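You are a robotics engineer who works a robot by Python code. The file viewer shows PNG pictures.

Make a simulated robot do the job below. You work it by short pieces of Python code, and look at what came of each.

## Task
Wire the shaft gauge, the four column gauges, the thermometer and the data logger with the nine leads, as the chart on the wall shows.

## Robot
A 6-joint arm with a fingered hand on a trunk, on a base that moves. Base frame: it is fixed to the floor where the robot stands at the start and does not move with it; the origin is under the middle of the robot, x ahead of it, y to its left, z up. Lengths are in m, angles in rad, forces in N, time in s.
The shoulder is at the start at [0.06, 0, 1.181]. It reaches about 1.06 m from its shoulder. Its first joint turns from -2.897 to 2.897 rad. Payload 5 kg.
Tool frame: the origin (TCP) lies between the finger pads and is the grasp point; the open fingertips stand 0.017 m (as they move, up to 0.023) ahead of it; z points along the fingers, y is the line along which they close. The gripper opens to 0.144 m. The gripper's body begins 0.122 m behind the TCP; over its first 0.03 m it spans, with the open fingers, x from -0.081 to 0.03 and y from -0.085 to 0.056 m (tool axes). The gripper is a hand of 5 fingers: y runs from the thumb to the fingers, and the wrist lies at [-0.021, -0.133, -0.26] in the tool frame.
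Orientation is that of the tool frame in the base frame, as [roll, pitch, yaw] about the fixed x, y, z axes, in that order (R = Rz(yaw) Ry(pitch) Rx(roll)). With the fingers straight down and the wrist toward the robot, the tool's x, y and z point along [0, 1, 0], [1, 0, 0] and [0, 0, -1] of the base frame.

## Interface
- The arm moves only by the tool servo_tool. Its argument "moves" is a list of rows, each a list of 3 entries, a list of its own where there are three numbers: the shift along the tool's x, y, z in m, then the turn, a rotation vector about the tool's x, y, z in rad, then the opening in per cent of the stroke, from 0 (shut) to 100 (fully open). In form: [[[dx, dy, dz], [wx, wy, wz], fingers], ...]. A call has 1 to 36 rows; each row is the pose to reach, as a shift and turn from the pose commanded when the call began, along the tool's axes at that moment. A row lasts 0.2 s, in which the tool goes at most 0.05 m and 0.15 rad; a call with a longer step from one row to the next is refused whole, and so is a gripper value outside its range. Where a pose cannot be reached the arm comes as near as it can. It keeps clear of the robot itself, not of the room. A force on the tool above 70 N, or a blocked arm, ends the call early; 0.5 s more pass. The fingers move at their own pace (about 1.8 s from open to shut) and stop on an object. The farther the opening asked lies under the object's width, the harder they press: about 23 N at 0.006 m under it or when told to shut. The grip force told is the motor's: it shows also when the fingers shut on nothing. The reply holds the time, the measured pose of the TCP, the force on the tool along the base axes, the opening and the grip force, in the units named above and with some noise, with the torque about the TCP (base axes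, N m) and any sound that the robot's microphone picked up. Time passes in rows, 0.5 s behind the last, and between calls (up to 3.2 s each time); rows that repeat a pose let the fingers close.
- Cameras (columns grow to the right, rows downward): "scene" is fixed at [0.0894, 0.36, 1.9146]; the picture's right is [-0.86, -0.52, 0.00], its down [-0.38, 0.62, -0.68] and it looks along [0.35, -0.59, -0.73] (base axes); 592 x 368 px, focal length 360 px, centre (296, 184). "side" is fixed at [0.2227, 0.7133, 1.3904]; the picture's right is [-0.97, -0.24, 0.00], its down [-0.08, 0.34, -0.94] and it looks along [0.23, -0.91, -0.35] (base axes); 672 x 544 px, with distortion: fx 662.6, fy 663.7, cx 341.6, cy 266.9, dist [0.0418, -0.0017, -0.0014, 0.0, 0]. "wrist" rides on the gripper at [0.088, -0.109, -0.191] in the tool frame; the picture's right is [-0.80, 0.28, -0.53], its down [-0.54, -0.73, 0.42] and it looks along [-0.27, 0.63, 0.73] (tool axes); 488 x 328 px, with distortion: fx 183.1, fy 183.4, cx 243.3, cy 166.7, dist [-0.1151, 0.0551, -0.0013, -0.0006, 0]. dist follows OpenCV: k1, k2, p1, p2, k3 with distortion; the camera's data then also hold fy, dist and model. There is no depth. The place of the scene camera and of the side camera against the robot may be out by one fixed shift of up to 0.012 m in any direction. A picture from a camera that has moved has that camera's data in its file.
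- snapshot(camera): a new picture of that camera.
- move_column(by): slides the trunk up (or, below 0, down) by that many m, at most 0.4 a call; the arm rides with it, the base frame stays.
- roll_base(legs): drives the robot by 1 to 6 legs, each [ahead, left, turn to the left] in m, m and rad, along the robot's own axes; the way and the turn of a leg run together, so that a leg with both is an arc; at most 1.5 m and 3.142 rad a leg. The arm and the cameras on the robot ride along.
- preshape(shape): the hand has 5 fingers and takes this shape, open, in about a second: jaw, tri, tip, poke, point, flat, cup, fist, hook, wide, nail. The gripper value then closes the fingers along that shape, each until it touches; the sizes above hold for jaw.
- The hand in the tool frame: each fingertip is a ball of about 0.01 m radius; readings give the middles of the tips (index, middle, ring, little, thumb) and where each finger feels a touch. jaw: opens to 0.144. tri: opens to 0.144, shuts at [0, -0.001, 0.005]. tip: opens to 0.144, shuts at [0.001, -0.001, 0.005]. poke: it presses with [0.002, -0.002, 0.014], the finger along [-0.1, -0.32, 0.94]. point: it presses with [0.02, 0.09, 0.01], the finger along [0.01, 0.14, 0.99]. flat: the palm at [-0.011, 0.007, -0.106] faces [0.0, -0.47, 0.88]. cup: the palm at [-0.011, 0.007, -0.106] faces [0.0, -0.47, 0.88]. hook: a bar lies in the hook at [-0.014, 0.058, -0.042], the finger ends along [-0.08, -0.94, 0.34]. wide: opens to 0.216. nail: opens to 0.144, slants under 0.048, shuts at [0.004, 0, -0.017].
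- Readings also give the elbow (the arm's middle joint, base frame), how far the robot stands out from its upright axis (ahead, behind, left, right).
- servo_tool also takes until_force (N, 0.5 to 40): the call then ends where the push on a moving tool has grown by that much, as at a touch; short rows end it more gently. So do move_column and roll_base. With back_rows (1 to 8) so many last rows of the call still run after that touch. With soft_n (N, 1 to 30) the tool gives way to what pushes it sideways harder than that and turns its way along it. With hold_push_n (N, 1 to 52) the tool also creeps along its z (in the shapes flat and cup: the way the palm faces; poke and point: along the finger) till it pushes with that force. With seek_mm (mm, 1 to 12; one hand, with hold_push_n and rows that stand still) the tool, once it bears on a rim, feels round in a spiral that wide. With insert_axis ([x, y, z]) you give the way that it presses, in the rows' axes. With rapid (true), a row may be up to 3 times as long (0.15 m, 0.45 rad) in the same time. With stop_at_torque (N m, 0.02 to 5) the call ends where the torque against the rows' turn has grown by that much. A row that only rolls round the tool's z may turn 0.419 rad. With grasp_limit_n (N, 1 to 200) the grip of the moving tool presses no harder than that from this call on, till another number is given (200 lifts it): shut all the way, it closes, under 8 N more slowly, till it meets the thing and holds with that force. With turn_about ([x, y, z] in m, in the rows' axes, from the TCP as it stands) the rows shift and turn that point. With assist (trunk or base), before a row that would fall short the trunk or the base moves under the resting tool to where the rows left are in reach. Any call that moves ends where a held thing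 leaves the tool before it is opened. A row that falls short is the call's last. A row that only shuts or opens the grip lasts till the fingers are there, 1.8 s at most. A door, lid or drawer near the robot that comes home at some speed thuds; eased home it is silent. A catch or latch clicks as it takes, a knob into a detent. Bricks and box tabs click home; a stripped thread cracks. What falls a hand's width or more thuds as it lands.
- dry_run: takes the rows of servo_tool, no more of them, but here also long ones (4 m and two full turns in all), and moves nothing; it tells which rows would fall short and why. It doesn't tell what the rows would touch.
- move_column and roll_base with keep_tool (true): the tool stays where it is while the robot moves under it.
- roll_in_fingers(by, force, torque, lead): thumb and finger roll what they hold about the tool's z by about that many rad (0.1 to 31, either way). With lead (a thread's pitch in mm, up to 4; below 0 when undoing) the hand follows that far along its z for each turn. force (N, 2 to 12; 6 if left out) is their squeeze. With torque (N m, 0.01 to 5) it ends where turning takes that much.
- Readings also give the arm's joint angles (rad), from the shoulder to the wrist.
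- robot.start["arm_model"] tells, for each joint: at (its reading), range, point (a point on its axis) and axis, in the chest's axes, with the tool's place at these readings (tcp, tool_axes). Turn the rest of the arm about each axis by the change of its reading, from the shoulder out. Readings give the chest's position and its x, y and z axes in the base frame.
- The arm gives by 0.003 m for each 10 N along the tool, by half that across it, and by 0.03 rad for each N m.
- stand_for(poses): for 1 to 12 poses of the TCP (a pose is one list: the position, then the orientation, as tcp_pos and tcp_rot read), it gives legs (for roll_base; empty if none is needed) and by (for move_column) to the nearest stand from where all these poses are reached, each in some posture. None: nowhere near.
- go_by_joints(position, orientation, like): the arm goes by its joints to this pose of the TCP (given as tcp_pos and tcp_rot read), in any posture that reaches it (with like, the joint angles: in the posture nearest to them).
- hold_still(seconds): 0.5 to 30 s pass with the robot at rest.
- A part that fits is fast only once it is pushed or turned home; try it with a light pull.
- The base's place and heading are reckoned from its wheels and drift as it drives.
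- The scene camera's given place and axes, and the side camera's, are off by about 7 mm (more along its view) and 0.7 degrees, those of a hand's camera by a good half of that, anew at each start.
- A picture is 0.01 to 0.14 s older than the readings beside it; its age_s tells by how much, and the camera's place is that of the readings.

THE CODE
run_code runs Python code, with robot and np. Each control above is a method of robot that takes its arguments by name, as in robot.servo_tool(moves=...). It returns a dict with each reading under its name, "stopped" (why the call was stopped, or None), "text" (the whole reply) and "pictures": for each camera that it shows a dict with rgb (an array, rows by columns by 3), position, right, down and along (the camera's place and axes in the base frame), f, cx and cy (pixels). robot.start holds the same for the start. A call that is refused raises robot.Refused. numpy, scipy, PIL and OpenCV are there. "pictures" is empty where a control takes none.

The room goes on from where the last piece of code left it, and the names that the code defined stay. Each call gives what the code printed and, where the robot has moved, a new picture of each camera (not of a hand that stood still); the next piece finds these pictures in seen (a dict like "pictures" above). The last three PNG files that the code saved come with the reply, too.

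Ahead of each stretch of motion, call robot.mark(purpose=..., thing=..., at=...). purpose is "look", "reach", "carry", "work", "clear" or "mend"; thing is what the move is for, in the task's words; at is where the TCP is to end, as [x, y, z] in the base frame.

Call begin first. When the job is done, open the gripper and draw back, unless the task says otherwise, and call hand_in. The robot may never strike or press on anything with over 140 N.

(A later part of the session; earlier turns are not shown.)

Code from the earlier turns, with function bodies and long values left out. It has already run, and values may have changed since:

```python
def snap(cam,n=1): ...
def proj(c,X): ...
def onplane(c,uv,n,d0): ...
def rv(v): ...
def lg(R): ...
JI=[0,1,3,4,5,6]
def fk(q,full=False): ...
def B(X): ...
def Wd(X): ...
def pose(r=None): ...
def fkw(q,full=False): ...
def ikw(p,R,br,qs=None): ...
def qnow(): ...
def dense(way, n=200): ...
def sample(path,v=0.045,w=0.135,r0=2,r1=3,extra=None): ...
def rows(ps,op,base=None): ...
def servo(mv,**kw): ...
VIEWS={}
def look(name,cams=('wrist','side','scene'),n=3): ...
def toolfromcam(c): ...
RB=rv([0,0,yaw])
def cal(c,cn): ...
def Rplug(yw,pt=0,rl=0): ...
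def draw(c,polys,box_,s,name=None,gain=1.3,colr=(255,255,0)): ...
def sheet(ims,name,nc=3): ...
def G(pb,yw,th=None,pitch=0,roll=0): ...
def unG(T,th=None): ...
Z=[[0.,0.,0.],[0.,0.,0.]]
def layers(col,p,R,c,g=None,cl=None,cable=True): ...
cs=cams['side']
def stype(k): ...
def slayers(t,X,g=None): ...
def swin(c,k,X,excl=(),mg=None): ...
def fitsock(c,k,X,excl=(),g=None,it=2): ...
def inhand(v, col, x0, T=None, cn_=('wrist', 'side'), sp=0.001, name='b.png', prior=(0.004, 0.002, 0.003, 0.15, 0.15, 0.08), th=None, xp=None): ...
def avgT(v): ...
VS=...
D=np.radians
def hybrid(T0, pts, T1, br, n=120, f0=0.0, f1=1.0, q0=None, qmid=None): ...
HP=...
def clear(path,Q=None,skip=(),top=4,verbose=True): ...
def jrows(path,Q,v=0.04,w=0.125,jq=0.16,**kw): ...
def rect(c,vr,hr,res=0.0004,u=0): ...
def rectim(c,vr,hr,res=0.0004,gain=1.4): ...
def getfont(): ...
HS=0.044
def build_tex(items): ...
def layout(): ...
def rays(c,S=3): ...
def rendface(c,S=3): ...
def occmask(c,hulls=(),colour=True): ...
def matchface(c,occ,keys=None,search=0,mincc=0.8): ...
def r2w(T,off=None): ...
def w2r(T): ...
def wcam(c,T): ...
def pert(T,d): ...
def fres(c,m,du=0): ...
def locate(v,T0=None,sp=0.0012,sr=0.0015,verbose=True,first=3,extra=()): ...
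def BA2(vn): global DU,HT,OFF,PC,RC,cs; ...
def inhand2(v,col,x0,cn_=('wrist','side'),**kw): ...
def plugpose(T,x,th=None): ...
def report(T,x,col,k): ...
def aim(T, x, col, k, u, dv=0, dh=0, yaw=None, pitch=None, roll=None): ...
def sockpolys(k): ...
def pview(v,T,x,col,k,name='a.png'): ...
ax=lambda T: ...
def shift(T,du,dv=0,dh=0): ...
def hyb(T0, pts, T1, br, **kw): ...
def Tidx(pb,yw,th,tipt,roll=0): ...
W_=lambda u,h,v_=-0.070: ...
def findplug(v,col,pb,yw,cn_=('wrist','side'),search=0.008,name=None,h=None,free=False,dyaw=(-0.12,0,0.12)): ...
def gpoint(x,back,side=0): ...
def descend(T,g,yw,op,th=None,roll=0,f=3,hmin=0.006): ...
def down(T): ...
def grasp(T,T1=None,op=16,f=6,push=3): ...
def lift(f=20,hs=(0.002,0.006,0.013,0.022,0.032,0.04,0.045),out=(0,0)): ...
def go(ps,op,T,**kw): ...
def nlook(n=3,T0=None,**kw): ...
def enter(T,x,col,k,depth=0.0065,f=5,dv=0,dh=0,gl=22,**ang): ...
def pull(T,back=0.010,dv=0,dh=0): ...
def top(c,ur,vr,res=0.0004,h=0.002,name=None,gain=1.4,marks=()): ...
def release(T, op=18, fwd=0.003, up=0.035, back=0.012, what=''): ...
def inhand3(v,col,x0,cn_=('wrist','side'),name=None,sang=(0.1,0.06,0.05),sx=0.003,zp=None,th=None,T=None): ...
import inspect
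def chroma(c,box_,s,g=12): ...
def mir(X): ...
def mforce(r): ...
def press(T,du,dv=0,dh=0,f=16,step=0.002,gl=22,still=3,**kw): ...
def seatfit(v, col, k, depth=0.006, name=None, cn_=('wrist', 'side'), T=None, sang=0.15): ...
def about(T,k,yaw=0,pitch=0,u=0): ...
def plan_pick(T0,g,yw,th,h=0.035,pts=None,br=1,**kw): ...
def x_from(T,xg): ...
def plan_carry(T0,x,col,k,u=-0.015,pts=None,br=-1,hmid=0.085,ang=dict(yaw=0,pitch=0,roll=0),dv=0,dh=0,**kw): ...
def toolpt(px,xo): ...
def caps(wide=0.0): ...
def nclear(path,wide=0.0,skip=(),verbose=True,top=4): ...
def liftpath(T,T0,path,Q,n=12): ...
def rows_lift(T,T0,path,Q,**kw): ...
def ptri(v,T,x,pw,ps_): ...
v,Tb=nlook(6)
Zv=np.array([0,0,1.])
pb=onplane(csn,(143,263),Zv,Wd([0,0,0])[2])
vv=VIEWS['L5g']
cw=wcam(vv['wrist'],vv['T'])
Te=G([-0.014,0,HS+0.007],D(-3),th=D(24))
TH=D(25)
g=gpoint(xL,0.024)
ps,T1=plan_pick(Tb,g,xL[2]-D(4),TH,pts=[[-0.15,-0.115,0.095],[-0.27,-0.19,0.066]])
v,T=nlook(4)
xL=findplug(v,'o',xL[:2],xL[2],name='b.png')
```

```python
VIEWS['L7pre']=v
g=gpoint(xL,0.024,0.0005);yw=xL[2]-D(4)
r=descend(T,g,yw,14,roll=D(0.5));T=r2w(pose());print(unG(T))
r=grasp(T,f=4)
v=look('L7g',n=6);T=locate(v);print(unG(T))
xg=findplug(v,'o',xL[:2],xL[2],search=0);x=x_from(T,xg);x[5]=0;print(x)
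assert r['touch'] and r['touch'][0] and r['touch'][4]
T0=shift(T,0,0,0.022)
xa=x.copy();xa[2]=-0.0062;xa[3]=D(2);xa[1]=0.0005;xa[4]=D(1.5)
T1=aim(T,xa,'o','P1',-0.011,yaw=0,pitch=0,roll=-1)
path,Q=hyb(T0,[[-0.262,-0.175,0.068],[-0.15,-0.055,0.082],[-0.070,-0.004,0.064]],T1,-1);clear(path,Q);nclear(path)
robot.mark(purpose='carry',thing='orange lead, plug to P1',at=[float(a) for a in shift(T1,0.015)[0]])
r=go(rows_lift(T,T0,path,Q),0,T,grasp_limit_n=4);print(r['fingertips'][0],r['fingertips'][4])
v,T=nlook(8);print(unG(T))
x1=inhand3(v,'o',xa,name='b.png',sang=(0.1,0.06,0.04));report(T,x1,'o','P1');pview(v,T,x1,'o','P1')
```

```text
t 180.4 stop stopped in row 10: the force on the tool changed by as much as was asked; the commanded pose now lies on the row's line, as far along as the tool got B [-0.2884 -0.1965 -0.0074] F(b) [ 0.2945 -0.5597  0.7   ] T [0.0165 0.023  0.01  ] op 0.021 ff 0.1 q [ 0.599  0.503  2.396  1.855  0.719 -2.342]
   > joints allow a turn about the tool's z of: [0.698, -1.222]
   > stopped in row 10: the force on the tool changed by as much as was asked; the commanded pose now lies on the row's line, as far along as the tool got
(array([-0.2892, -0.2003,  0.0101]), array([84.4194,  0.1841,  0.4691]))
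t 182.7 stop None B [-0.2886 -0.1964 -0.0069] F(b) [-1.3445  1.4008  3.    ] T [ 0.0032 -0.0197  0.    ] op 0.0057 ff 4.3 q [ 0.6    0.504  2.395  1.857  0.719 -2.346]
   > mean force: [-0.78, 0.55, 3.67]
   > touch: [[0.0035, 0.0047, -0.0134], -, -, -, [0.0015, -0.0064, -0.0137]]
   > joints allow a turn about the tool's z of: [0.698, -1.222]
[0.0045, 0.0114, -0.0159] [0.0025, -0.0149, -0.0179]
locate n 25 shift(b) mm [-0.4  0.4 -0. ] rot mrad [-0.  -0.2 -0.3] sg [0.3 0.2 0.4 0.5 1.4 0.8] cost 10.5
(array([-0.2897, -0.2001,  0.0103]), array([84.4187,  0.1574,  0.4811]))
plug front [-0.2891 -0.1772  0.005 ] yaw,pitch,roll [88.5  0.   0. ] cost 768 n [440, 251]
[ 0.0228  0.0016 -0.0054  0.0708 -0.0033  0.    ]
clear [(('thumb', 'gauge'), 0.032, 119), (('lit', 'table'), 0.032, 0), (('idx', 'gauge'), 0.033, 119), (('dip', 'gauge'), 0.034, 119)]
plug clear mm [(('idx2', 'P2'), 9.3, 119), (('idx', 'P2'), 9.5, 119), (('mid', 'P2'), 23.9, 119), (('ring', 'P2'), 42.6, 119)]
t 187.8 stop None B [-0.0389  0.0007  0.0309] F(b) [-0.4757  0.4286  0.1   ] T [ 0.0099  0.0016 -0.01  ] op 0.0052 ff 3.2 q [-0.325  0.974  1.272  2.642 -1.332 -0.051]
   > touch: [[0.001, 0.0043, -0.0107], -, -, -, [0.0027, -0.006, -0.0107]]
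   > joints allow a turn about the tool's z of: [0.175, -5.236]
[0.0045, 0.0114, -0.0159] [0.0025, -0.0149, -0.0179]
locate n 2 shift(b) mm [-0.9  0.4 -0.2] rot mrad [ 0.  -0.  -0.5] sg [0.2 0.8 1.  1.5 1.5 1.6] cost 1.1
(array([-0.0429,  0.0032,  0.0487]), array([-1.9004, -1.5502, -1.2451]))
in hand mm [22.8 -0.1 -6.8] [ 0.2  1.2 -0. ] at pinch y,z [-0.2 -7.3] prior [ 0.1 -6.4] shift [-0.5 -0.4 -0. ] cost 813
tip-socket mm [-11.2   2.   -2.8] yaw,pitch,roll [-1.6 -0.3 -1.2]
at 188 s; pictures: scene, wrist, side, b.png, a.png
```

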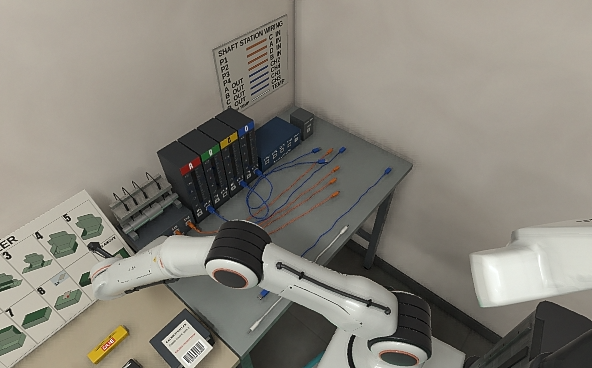

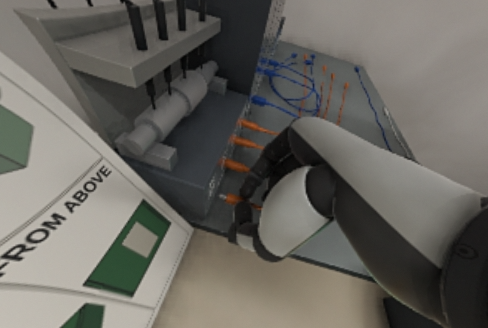

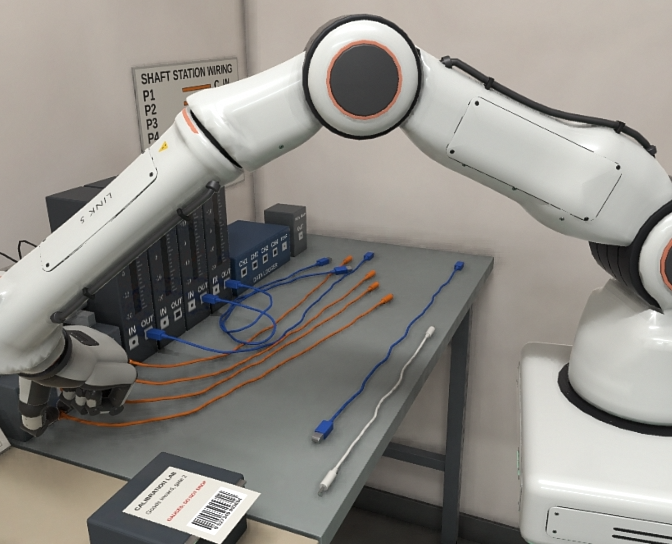

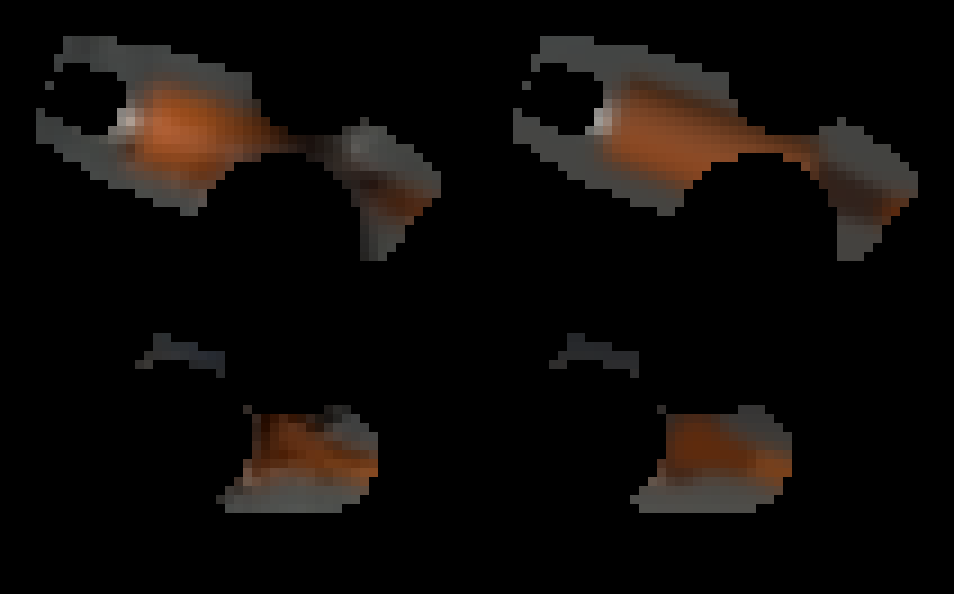

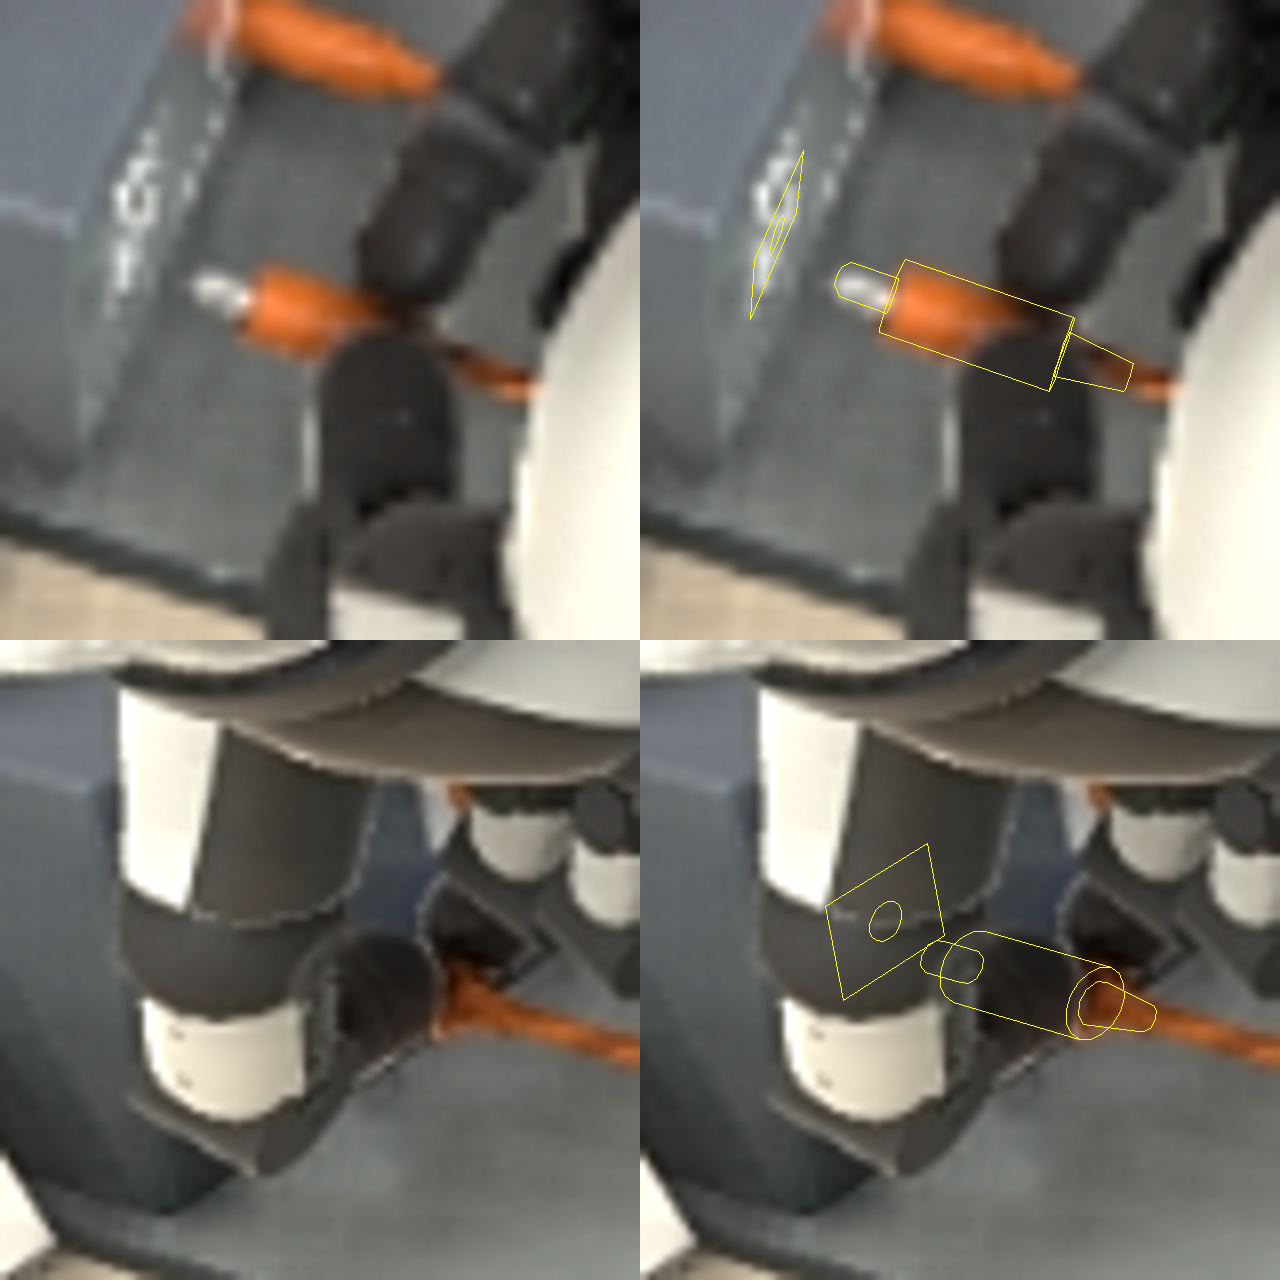

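```python
x=np.array([0.0228,0.0005,-0.0064,D(1.4),D(1.7),0])
def enter2(T,x,col,k,depth,f,gl,dv=0,dh=0,**ang):
    tip=report(T,x,col,k);T1=aim(T,x,col,k,-0.004,dv,dh,**ang)
    ps=sample(dense([T,T1]),v=0.005,w=0.04,r0=0,r1=0);n=int(np.ceil((depth+0.004)/0.0033))
    ps+=[aim(T,x,col,k,-0.004+(depth+0.004)*(i+1)/n,dv,dh,**ang) for i in range(n)]
    r=servo(rows(ps,0,T),until_force=f,grasp_limit_n=gl);return r,ps[-1]
r,Tc=enter2(T,x,'o','P1',0.0026,2.5,4,yaw=-0.5,pitch=-0.5,roll=-1)
v=look('p1c',n=6);T=locate(v,first=1);print(unG(T),unG(Tc));report(T,x,'o','P1');print(r['fingertips'][0],r['fingertips'][4])
xs=seatfit(v,'o','P1',0.002,name='b.png');pview(v,T,x,'o','P1')
```

```text
tip-socket mm [-11.2   2.8  -2.3] yaw,pitch,roll [-0.5  0.1 -1.2]
t 189.0 stop None B [-0.027  -0.0031  0.034 ] F(b) [ 0.4433 -0.2313 -0.7   ] T [-0.0084 -0.0723  0.02  ] op 0.0051 ff 3.0 q [-0.307  0.997  1.213  2.663 -1.349 -0.094]
   > touch: [[0.0009, 0.0038, -0.0106], -, -, -, [0.0024, -0.0069, -0.0103]]
   > joints allow a turn about the tool's z of: [0.175, -5.411]
locate n 2 shift(b) mm [-0.5 -0.8 -0.7] rot mrad [1.4 0.1 0.2] sg [0.3 1.  1.4 2.4 1.5 1.5] cost 5.0
(array([-0.0294, -0.0019,  0.0511]), array([-1.7808, -2.0873, -0.9002])) (array([-0.029 ,  0.0005,  0.0513]), array([-1.9305, -2.1746, -1.0542]))
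tip-socket mm [ 2.2 -2.3 -0.2] yaw,pitch,roll [-0.4 -0.4 -0.8]
[0.0045, 0.0114, -0.0159] [0.0025, -0.0149, -0.0179]
seat depth mm 0.1 of 9.1 yaw,pitch [2.9 1.1] shifts [ 0.1 -0.3  0.1 -0.2 -0.3  0.1] cost 1009
at 189 s; pictures: scene, wrist, side, b.png, a.png
```

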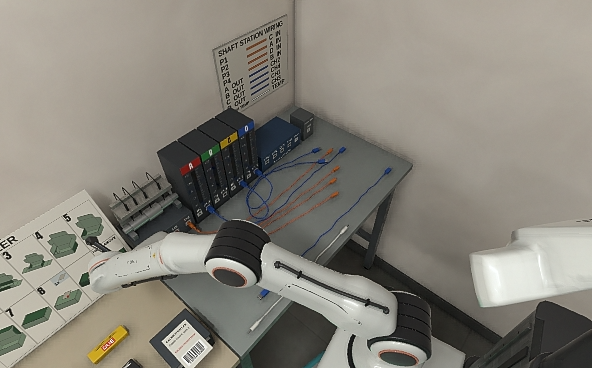

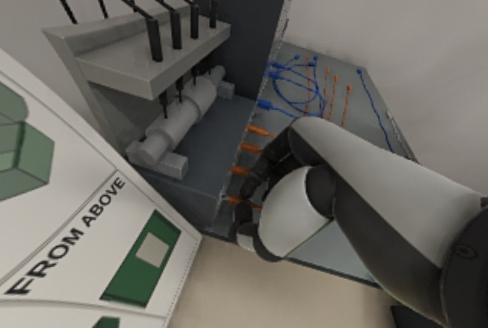

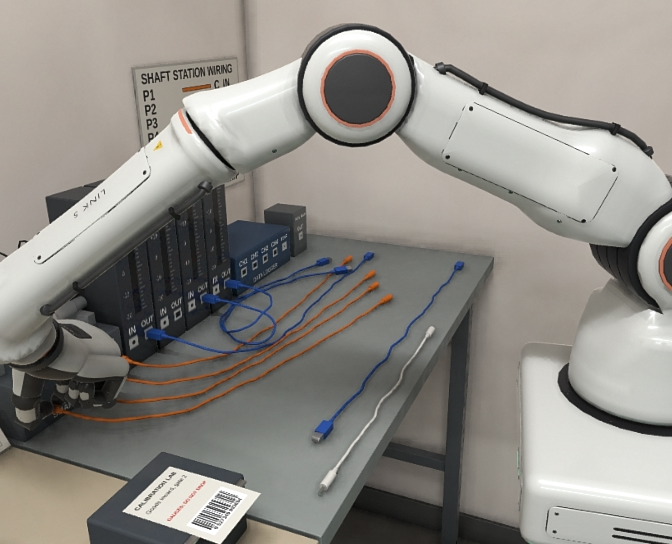

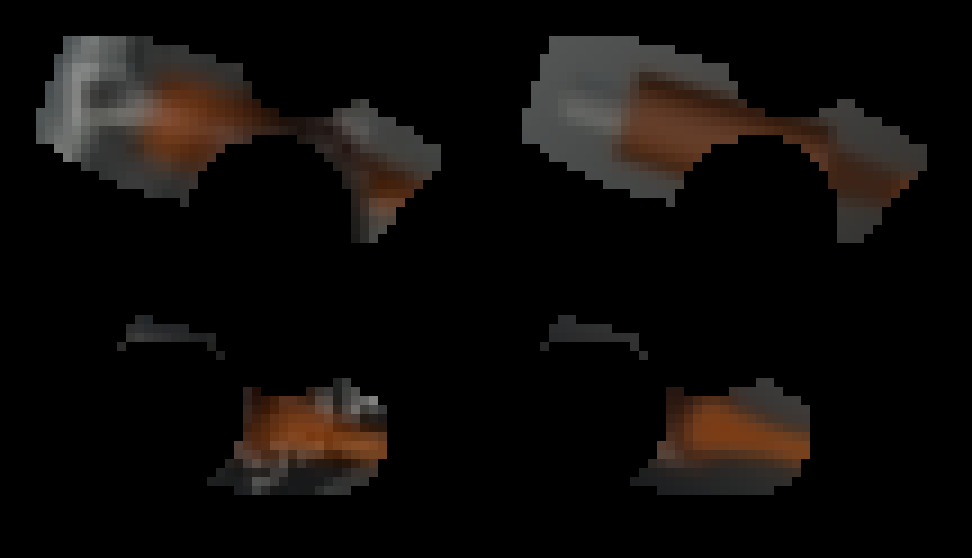

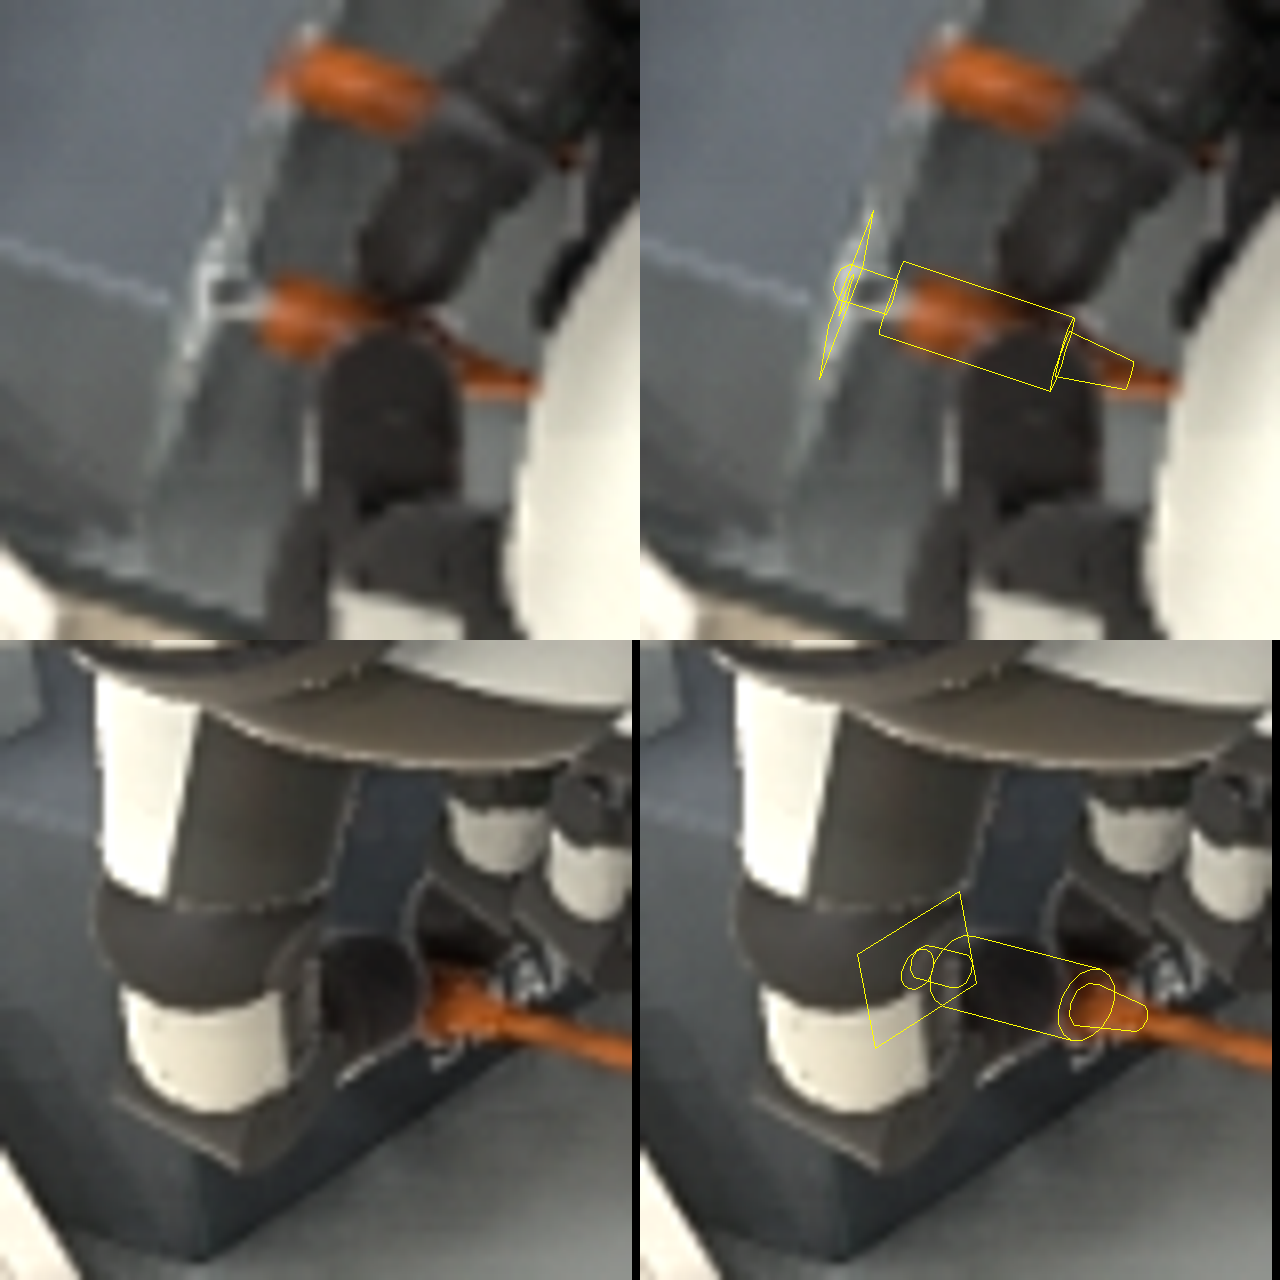

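```python
print(unG(r2w(pose(v['st']))),unG(r2w(toolfromcam(v['wrist']))))
for i in range(3):
    w_=snap('wrist');print(unG(r2w(toolfromcam(w_))))
q=qnow();print(unG(r2w(fkw(q))))
x1=inhand3(v,'o',x-[0.002,0,0,0,0,0],name='b.png',sang=(0.1,0.06,0.04));report(T,x1,'o','P1')
for vv,k in ((v,'P2'),(v,'P3'),(VIEWS['p2c'],'P3'),(VIEWS['p2c'],'P4')): seatfit(vv,'o',k,0.009,cn_=('wrist',),sang=0.03)
vv=VIEWS['p2c'];x_=inhand3(vv,'o',x-[0.004,0,0,0,0,0],sang=(0.1,0.06,0.04));report(vv['T'],x_,'o','P2')
```

```text
(array([-0.0308, -0.0006,  0.0517]), array([-1.8378, -2.042 , -0.9495])) (array([-0.027 , -0.0017,  0.052 ]), array([-1.7536, -2.119 , -1.015 ]))
(array([-0.027 , -0.0017,  0.052 ]), array([-1.7536, -2.119 , -1.015 ]))
(array([-0.027 , -0.0017,  0.052 ]), array([-1.7536, -2.119 , -1.015 ]))
(array([-0.027 , -0.0017,  0.052 ]), array([-1.7536, -2.119 , -1.015 ]))
(array([-0.0283, -0.0001,  0.0516]), array([-1.7953, -2.0892, -1.0893]))
in hand mm [20.1  0.1 -7. ] [-0.1  1.  -0. ] at pinch y,z [ 0.1 -7.3] prior [ 0.1 -6.5] shift [-0.3 -0.2 -0.1] cost 809
tip-socket mm [-0.5 -2.9 -0.7] yaw,pitch,roll [-1.9 -1.1 -0.9]
seat depth mm 9.0 of 9.1 yaw,pitch [-0.4  0.3] shifts [ 0.1  0.5 -0.4  0.   0.   0. ] cost 245
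seat depth mm 9.0 of 9.1 yaw,pitch [ 0.5 -0.7] shifts [ 0.   0.3 -0.3  0.   0.   0. ] cost 186
seat depth mm 9.9 of 9.1 yaw,pitch [ 0.3 -0.3] shifts [ 0.   0.2 -0.2  0.   0.   0. ] cost 143
seat depth mm 9.8 of 9.1 yaw,pitch [-1.6  2. ] shifts [ 0.1  0.4 -0.4  0.   0.   0. ] cost 266
in hand mm [18.  -0.8 -6.6] [-0.9  2.   0. ] at pinch y,z [-0.6 -7.3] prior [-0.6 -6.1] shift [-0.2 -0.1 -0.1] cost 598
tip-socket mm [ 1.9 -0.1 -1. ] yaw,pitch,roll [-3.9 -1.7 -1.2]
at 189 s; pictures: b.png
```

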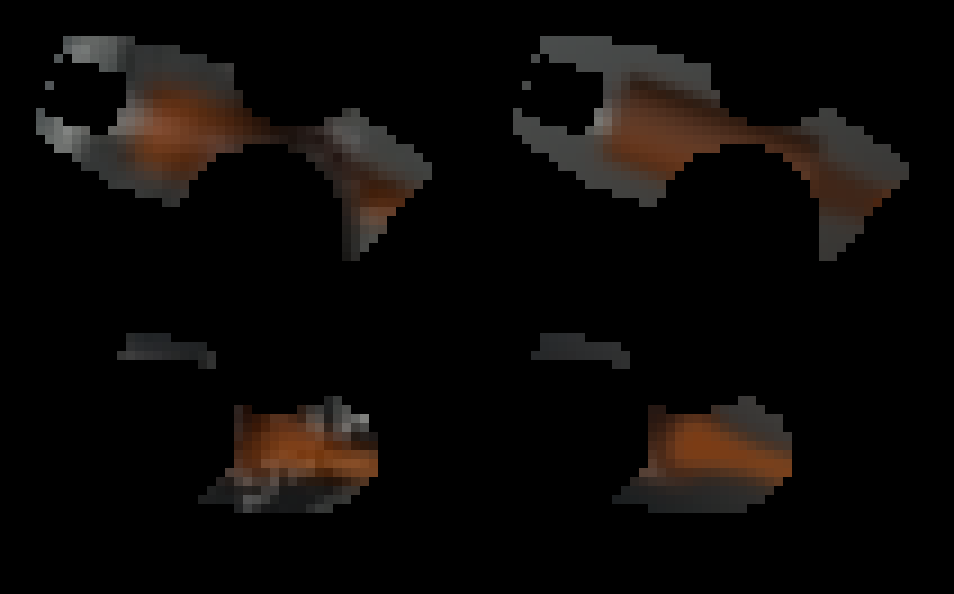

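```python
ps=[shift(Tc,-0.0012,0.0008,0.0001),shift(Tc,-0.001,0.0022,0.0003),shift(Tc,0.0012,0.0022,0.0003),shift(Tc,0.0028,0.0022,0.0003)]
r=servo(rows(ps,0,Tc),until_force=2.5,grasp_limit_n=6);Tc=ps[-1]
def avgT(v):
    a=pose(v['st']);b=toolfromcam(v['wrist']);c=fkw(np.array(v['st']['joint angles'])[JI])[:2] if USEFK else a
    return (a[0]+b[0]+c[0])/3,rv((lg(b[1]@a[1].T)+lg(c[1]@a[1].T))/3)@a[1]
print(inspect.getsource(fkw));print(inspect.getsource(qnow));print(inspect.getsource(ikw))
USEFK=True
v=look('p1d',n=6);T=locate(v,first=1);print(unG(T),unG(Tc));print(r['fingertips'][0],r['fingertips'][4])
x1=inhand3(v,'o',x-[0.003,0,0,0,0,0],sang=(0.1,0.06,0.04));report(T,x1,'o','P1');xs=seatfit(v,'o','P1',0.002,name='b.png');pview(v,T,x1,'o','P1')
```

```text
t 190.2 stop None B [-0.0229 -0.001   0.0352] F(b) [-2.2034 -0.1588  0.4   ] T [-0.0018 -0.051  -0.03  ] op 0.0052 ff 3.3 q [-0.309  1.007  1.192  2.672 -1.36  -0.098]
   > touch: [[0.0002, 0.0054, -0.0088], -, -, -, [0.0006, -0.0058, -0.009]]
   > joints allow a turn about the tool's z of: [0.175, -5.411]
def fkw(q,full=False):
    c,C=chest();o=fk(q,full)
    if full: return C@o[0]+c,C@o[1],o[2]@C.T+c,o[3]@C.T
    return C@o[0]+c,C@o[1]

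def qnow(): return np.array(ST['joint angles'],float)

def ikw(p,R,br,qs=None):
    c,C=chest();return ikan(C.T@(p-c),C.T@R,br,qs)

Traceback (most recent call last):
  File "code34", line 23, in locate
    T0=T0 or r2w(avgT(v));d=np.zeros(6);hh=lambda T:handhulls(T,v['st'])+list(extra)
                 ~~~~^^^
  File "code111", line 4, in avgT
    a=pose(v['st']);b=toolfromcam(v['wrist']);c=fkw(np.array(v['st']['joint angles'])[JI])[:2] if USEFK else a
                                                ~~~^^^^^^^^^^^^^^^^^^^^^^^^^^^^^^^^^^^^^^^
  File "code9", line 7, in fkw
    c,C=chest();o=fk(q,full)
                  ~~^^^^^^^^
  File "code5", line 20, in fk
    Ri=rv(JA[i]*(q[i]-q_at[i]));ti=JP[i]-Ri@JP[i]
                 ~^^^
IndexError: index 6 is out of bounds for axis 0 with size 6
at 190 s; pictures: scene, wrist, side
```

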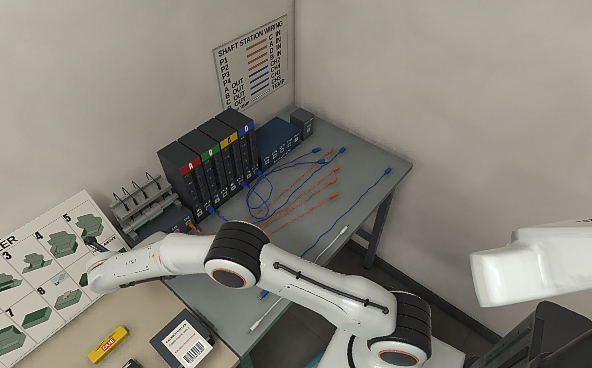

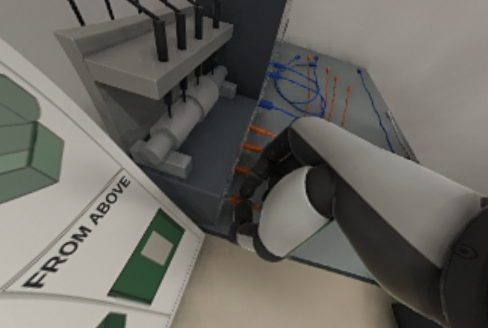

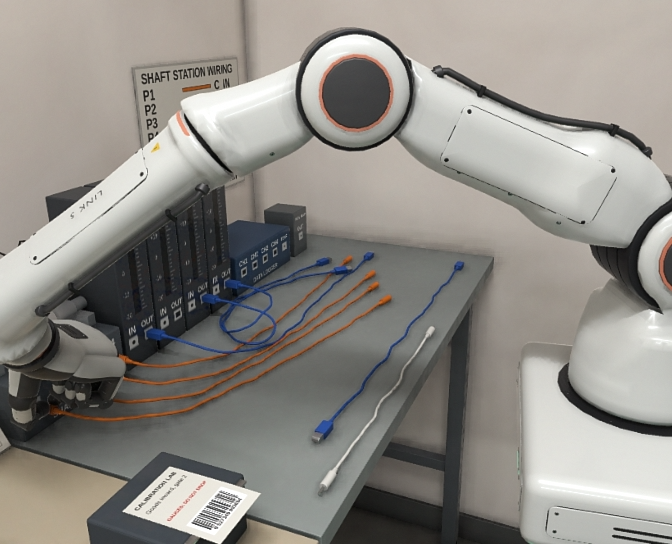

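```python
def fkst(st):
    c=np.array(st['chest position']);C=np.array(st['chest axes']).T;o=fk(np.array(st['joint angles'],float));return C@o[0]+c,C@o[1]
for k,vv in VIEWS.items():
    if 'T' in vv and len(vv.get('m',[]))>=6:
        f_=r2w(fkst(vv['st']));a=r2w(pose(vv['st']));b=r2w(toolfromcam(vv['wrist']));t=vv['T'][0]
        print(k,len(vv['m']),B(t).round(2),'fk',((f_[0]-t)@RB*1000).round(1),'tcp',((a[0]-t)@RB*1000).round(1),'cam',((b[0]-t)@RB*1000).round(1))
```

```text
v1 41 [-0.26 -0.45  0.21] fk [ 2.1  1.7 -0.1] tcp [-0.3  1.7  0.8] cam [ 1.1  0.3 -1.5]
v2 9 [-0.11 -0.07  0.08] fk [ 0.2  2.1 -0.4] tcp [ 1.5 -0.2  0.6] cam [ 0.5  0.  -0.1]
v3 9 [-0.09 -0.05  0.03] fk [-0.8  1.6 -1.3] tcp [-0.1  0.5  0.1] cam [-0.2 -0.7 -0.5]
v4 9 [-0.09 -0.04  0.02] fk [ 0.3  1.9 -0.6] tcp [ 0.8 -0.9 -0. ] cam [0.1 0.6 1.6]
v5 9 [-0.09 -0.05  0.02] fk [-0.6  1.6 -2. ] tcp [ 0.3 -0.2  0.7] cam [-0.4 -0.4 -0.2]
v6 10 [-0.12 -0.05  0.05] fk [-0.4  2.2 -1. ] tcp [-1.1  0.3  0.1] cam [ 0.5  0.  -1.3]
v7 7 [-0.09 -0.04  0.04] fk [-0.5  1.3 -1.2] tcp [-0.5 -0.1  0.1] cam [ 0.1 -0.7 -0. ]
v8 7 [-0.09 -0.04  0.  ] fk [ 0.4  2.6 -1.1] tcp [0.4 0.3 0.6] cam [-0.8  0.1  0.3]
v9 8 [-0.11 -0.04 -0.01] fk [-0.   1.9 -0.5] tcp [ 1.2 -0.4 -1.2] cam [ 0.4 -0.7  1.1]
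v10 8 [-0.11 -0.04 -0.01] fk [ 0.3  1.5 -0.3] tcp [-0.9  0.4  0.1] cam [-0.6 -0.7  0.5]
v11 7 [-0.11 -0.04  0.04] fk [-0.4  1.9 -1.3] tcp [-0.4 -0.3 -0.3] cam [-0.5  0.4  0. ]
v12 21 [-0.05 -0.4   0.04] fk [0.3 3.3 0.2] tcp [-1.6  1.  -1.2] cam [ 1.1  0.2 -0.1]
v13 17 [-0.03 -0.4   0.03] fk [-0.7  3.4 -0.8] tcp [-0.3 -0.3 -0.9] cam [2.7 1.4 0.2]
v14 10 [-0.02 -0.4   0.03] fk [-0.4  2.9 -0.4] tcp [-0.2  0.9 -0. ] cam [ 2.1  0.9 -0.4]
v15 8 [-0.01 -0.4   0.03] fk [ 1.1  3.7 -1.4] tcp [-0.6  1.5 -0.5] cam [ 2.3  1.7 -0.2]
v16 10 [-0.01 -0.4   0.03] fk [0.6 2.1 0.3] tcp [-0.4  1.6 -1.1] cam [ 1.2  0.6 -0. ]
v17 8 [-0.01 -0.4   0.03] fk [-0.3  2.1 -1.2] tcp [-2.1  1.3  0.7] cam [ 0.9  1.4 -0.2]
v18 9 [-0.01 -0.4   0.03] fk [-0.6  2.  -1.1] tcp [-1.   0.4  0.1] cam [ 2.4  0.2 -1.1]
v19 13 [-0.01 -0.4   0.03] fk [ 0.6  4.5 -2.2] tcp [-1.2  1.   0.3] cam [ 1.5  1.3 -1.6]
v20 10 [-0.1  -0.07  0.04] fk [ 1.  -0.8  1.1] tcp [ 0.8 -0.2  0.1] cam [ 0.2 -0.6  0.6]
v21 9 [-0.09 -0.07  0.02] fk [ 1.  -0.4  0.3] tcp [ 0.1 -0.2  0.5] cam [ 0.8 -0.1  1. ]
v25 20 [-0.04 -0.48  0.03] fk [-0.2  0.4  0.4] tcp [ 0.6 -0.   0.3] cam [ 3.4 -0.1 -0.4]
v26 10 [-0.02 -0.48  0.03] fk [0.2 1.  0.2] tcp [-1.   0.6 -0.2] cam [ 1.4  1.4 -1.4]
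v27 12 [-0.02 -0.48  0.03] fk [0.2 1.3 0.2] tcp [-1.   0.  -0.4] cam [ 0.4  1.  -0.4]
v28 8 [-0.01 -0.48  0.03] fk [ 0.7  0.7 -0.4] tcp [-0.4  1.3 -1. ] cam [ 2.2  1.  -0.6]
v29 7 [-0.01 -0.48  0.03] fk [ 0.7  0.8 -0.3] tcp [-1.5  0.5  1.1] cam [ 1.8  0.7 -1.6]
v30 23 [-0.12 -0.19  0.02] fk [1.  0.6 0. ] tcp [ 0.6 -0.8  0.6] cam [ 0.8 -0.3 -0.6]
v31 21 [-0.12 -0.19 -0.01] fk [ 0.6  0.6 -0.3] tcp [-0.6 -0.4 -0.8] cam [-1.  -1.3 -0.5]
v32 23 [-0.12 -0.19  0.04] fk [ 1.6 -0.1  0.7] tcp [-0.1 -0.3 -0. ] cam [-0.2 -0.8  0.9]
v33 13 [-0.04 -0.15  0.03] fk [1.6 1.8 0.1] tcp [-1.7  0.8  0.1] cam [2.4 0.2 0.4]
p4b 11 [-0.04 -0.15  0.03] fk [ 1.7  1.8 -0.2] tcp [-1.7  0.7 -0.2] cam [2.5 0.2 0.1]
v38 17 [-0.14 -0.12  0.02] fk [ 2.6 -0.3  1. ] tcp [ 0.5 -0.8  0.3] cam [-0.8 -0.1 -1.1]
L4pre 17 [-0.14 -0.12  0.02] fk [ 2.6 -0.3  1. ] tcp [ 0.5 -0.8  0.3] cam [-0.8 -0.1 -1.1]
L4g 16 [-0.14 -0.12 -0.01] fk [ 1.1  1.7 -0.4] tcp [0.3 0.1 0.5] cam [-0.4 -0.2 -0.7]
v39 18 [-0.14 -0.12  0.04] fk [ 0.9  2.1 -0.9] tcp [ 0.9 -0.9  0.1] cam [-0.3 -0.7 -0.3]
v40 6 [-0.04 -0.24  0.03] fk [ 0.1  2.  -0.4] tcp [ 0.2  1.  -0.3] cam [ 2.1  0.3 -0.5]
v41 26 [-0.2  -0.2   0.02] fk [ 1.3  2.2 -0.1] tcp [ 0.1  0.8 -1.3] cam [ 0.2 -0.2 -0.5]
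L5g 29 [-0.2  -0.2  -0.01] fk [ 1.   2.1 -0.7] tcp [ 1.1  0.1 -1.1] cam [-0.5  0.4 -1.2]
v42 24 [-0.1  -0.12  0.07] fk [0.2 1.8 0.1] tcp [-0.3 -0.6 -0.6] cam [ 1.3  0.4 -0.6]
v43 6 [-0.04 -0.1   0.04] fk [0.4 2.8 1.1] tcp [-0.5  0.2 -1.3] cam [0.6 1.4 1. ]
v45 26 [-0.22 -0.13  0.02] fk [ 1.9  0.1 -0.5] tcp [ 0.4  0.5 -1.3] cam [-0.6  0.  -0.1]
L6g 22 [-0.22 -0.13 -0.01] fk [ 1.5  1.  -0.8] tcp [-0.5 -0.8  0. ] cam [-0.1  0.2 -0.4]
v46 27 [-0.11 -0.06  0.07] fk [ 1.9  2.5 -1.1] tcp [ 0.  -0.   0.1] cam [ 1.8  1.7 -0.4]
v49 32 [-0.29 -0.2   0.02] fk [ 2.   1.7 -1.6] tcp [ 0.4 -0.2 -0.5] cam [ 1.3  0.2 -0.2]
L7pre 32 [-0.29 -0.2   0.02] fk [ 2.   1.7 -1.6] tcp [ 0.4 -0.2 -0.5] cam [ 1.3  0.2 -0.2]
L7g 25 [-0.29 -0.2  -0.01] fk [ 2.1  1.  -1.6] tcp [ 0.4 -0.1  0.3] cam [ 0.5 -0.8 -0.3]
at 190 s; pictures: none, as the robot has not moved
```

```python
BIAS=np.array([0.00045,0.00075,-0.00035])
def avgT(v):
    a=pose(v['st']);b=toolfromcam(v['wrist']);w=np.clip((a[1][:,0]@RB[:,0])/0.9,0,1)
    return (a[0]+b[0])/2-w*RB@BIAS,rv(0.5*lg(b[1]@a[1].T))@a[1]
v=look('p1d',n=6);T=locate(v,first=1);print(unG(T),unG(Tc));print(r['fingertips'][0],r['fingertips'][4])
x1=inhand3(v,'o',x-[0.003,0,0,0,0,0],sang=(0.1,0.06,0.04));report(T,x1,'o','P1');xs=seatfit(v,'o','P1',0.002,name='b.png');pview(v,T,x1,'o','P1')
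```

```text
locate n 2 shift(b) mm [-0.6  0.9 -3.1] rot mrad [ 0.2  0.  -0. ] sg [0.4 1.6 1.2 1.5 1.5 1.5] cost 2.5
(array([-0.0266,  0.0013,  0.0499]), array([-1.8653, -2.0903, -0.9749])) (array([-0.0262,  0.0027,  0.0516]), array([-1.9305, -2.1746, -1.0542]))
[0.0045, 0.0114, -0.0159] [0.0025, -0.0149, -0.0179]
in hand mm [18.1  0.4 -6.4] [ 1.  -0.2  0. ] at pinch y,z [ 0.1 -6.3] prior [ 0.1 -6.4] shift [-0.1 -0.3  0.3] cost 671
tip-socket mm [ 0.3  0.9 -1.4] yaw,pitch,roll [-0.9 -2.3 -0.9]
seat depth mm -0.1 of 9.1 yaw,pitch [-2.7 -1.4] shifts [ 0.2  0.5 -0.2 -0.2 -0.2  0.1] cost 708
at 190 s; pictures: b.png, a.png
```

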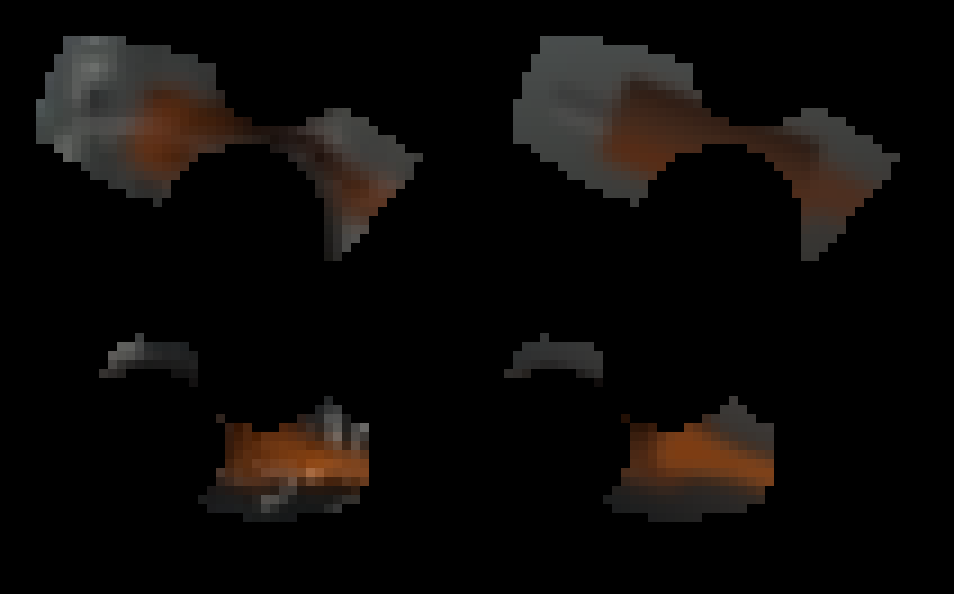

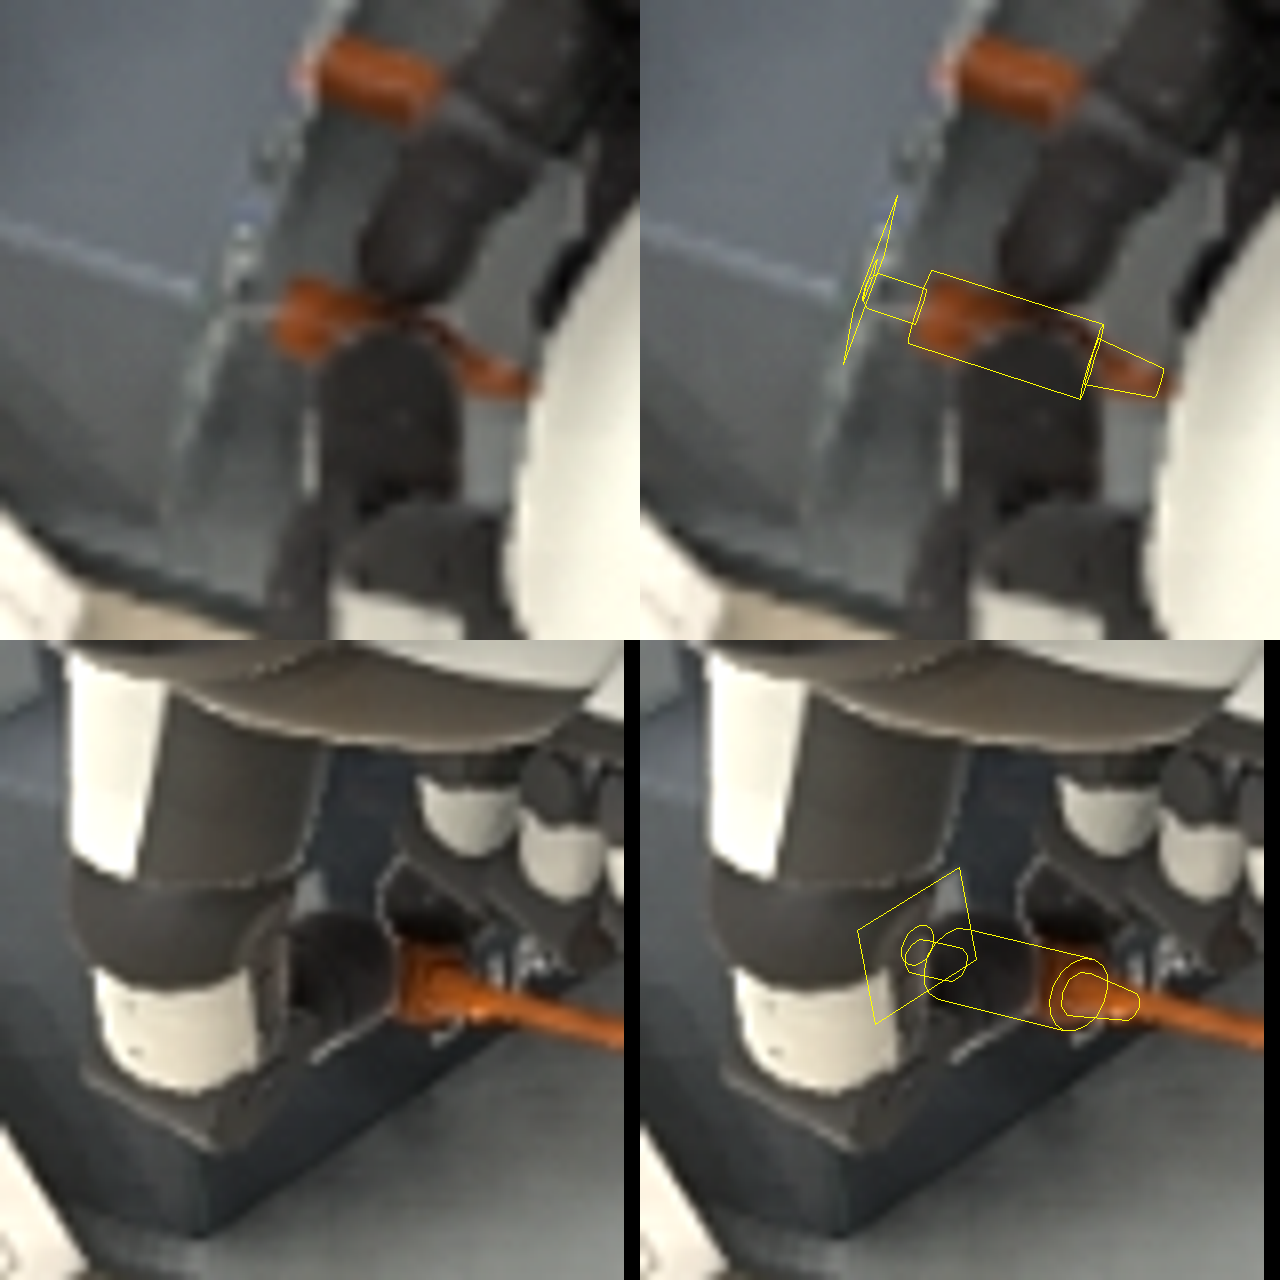

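```python
th0=TH
for nm,k,th,x0 in (('p3c','P3',20,0.0186),('p2c','P2',25,0.018),('p1c','P1',25,0.0205),('p1d','P1',25,0.018)):
    TH=D(th);vv=VIEWS[nm];Tr=r2w(avgT(vv));print(nm,unG(Tr))
    for pt in (-3,6):
        x_=inhand3(vv,'o',np.array([x0,0.0003+x0*D(0.52*(pt-1)),-0.007+x0*D(pt),D(0.52*(pt-1)),D(pt),0]),sang=(0.15,0.15,0.04),T=Tr);report(Tr,x_,'o',k)
TH=th0
ims=[]
for nm,k in (('p3c','P3'),('p2c','P2'),('p1c','P1'),('p1d','P1')):
    vv=VIEWS[nm];c2=cal(vv['side'],'side');p=Wd([-0.025,VS[k],HS]);uv=proj(c2,p)[0]
    pol=[X for X,_ in layers('o',Wd([-0.007 if k!='P1' else -0.009,VS[k],HS]),Rplug(0),cs,cable=False) if len(X)>4]+sockpolys(k)
    ims.append(draw(c2,pol,(uv[0]-25,uv[1]-22,uv[0]+30,uv[1]+18),12,gain=1.7))
sheet(ims,'a.png',2)
```

```text
p3c (array([-0.0254, -0.0992,  0.0507]), array([-2.3598,  0.0832, -3.0624]))
in hand mm [18.2 -0.5 -7.2] [-2.3  3.2 -0. ] at pinch y,z [ 0.2 -8.2] prior [ 0.1 -5.9] shift [-0.1  0.1 -0.3] cost 623
tip-socket mm [ 1.8 -1.5  0.1] yaw,pitch,roll [-4.5  3.4 -3.1]
in hand mm [18.1 -0.  -6.3] [-0.8  5.4 -0. ] at pinch y,z [ 0.2 -8. ] prior [ 0.1 -5.9] shift [-0.1  0.1 -0.3] cost 624
tip-socket mm [ 1.8 -0.7  1.3] yaw,pitch,roll [-2.9  5.6 -3.1]
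p2c (array([-0.0251, -0.0483,  0.0514]), array([-3.0524, -3.7813, -1.1585]))
in hand mm [18.1 -1.  -6.7] [-1.6  2.3  0. ] at pinch y,z [-0.5 -7.4] prior [-0.6 -6.1] shift [-0.   0.2 -0.3] cost 595
tip-socket mm [ 1.5 -1.2 -0.6] yaw,pitch,roll [-4.6 -1.4 -1.3]
in hand mm [18.3  0.4 -4.9] [ 2.4  6.8 -0. ] at pinch y,z [-0.4 -7.1] prior [-0.6 -6.1] shift [-0.   0.1 -0.1] cost 621
tip-socket mm [1.9 0.9 1.8] yaw,pitch,roll [-0.6  3.  -1. ]
p1c (array([-0.0293, -0.0019,  0.0522]), array([-1.7957, -2.0805, -0.9823]))
in hand mm [20.1  0.2 -6.8] [ 0.4  2.8 -0. ] at pinch y,z [ 0.  -7.7] prior [ 0.1 -6.5] shift [-0.3 -0.1 -0.2] cost 833
tip-socket mm [-0.4 -2.6  0.8] yaw,pitch,roll [-1.3  0.7 -1. ]
in hand mm [20.3  0.6 -6.1] [ 1.7  4.2 -0. ] at pinch y,z [ 0.  -7.6] prior [ 0.1 -6.5] shift [-0.3 -0.1 -0.2] cost 842
tip-socket mm [-0.2 -2.   1.7] yaw,pitch,roll [-0.   2.1 -0.9]
p1d (array([-0.026 ,  0.0004,  0.053 ]), array([-1.864 , -2.0871, -0.9871]))
in hand mm [18.   0.3 -6.6] [ 0.5  2.9 -0. ] at pinch y,z [ 0.1 -7.5] prior [ 0.1 -6.4] shift [-0.   0.4 -0.5] cost 734
tip-socket mm [ 0.8 -0.2  1.9] yaw,pitch,roll [-1.3  0.8 -1. ]
in hand mm [18.   0.8 -5.9] [ 2.4  5.  -0. ] at pinch y,z [ 0.1 -7.5] prior [ 0.1 -6.4] shift [-0.1  0.3 -0.5] cost 749
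tip-socket mm [0.9 0.7 2.9] yaw,pitch,roll [ 0.6  2.9 -0.9]
at 190 s; pictures: a.png
```

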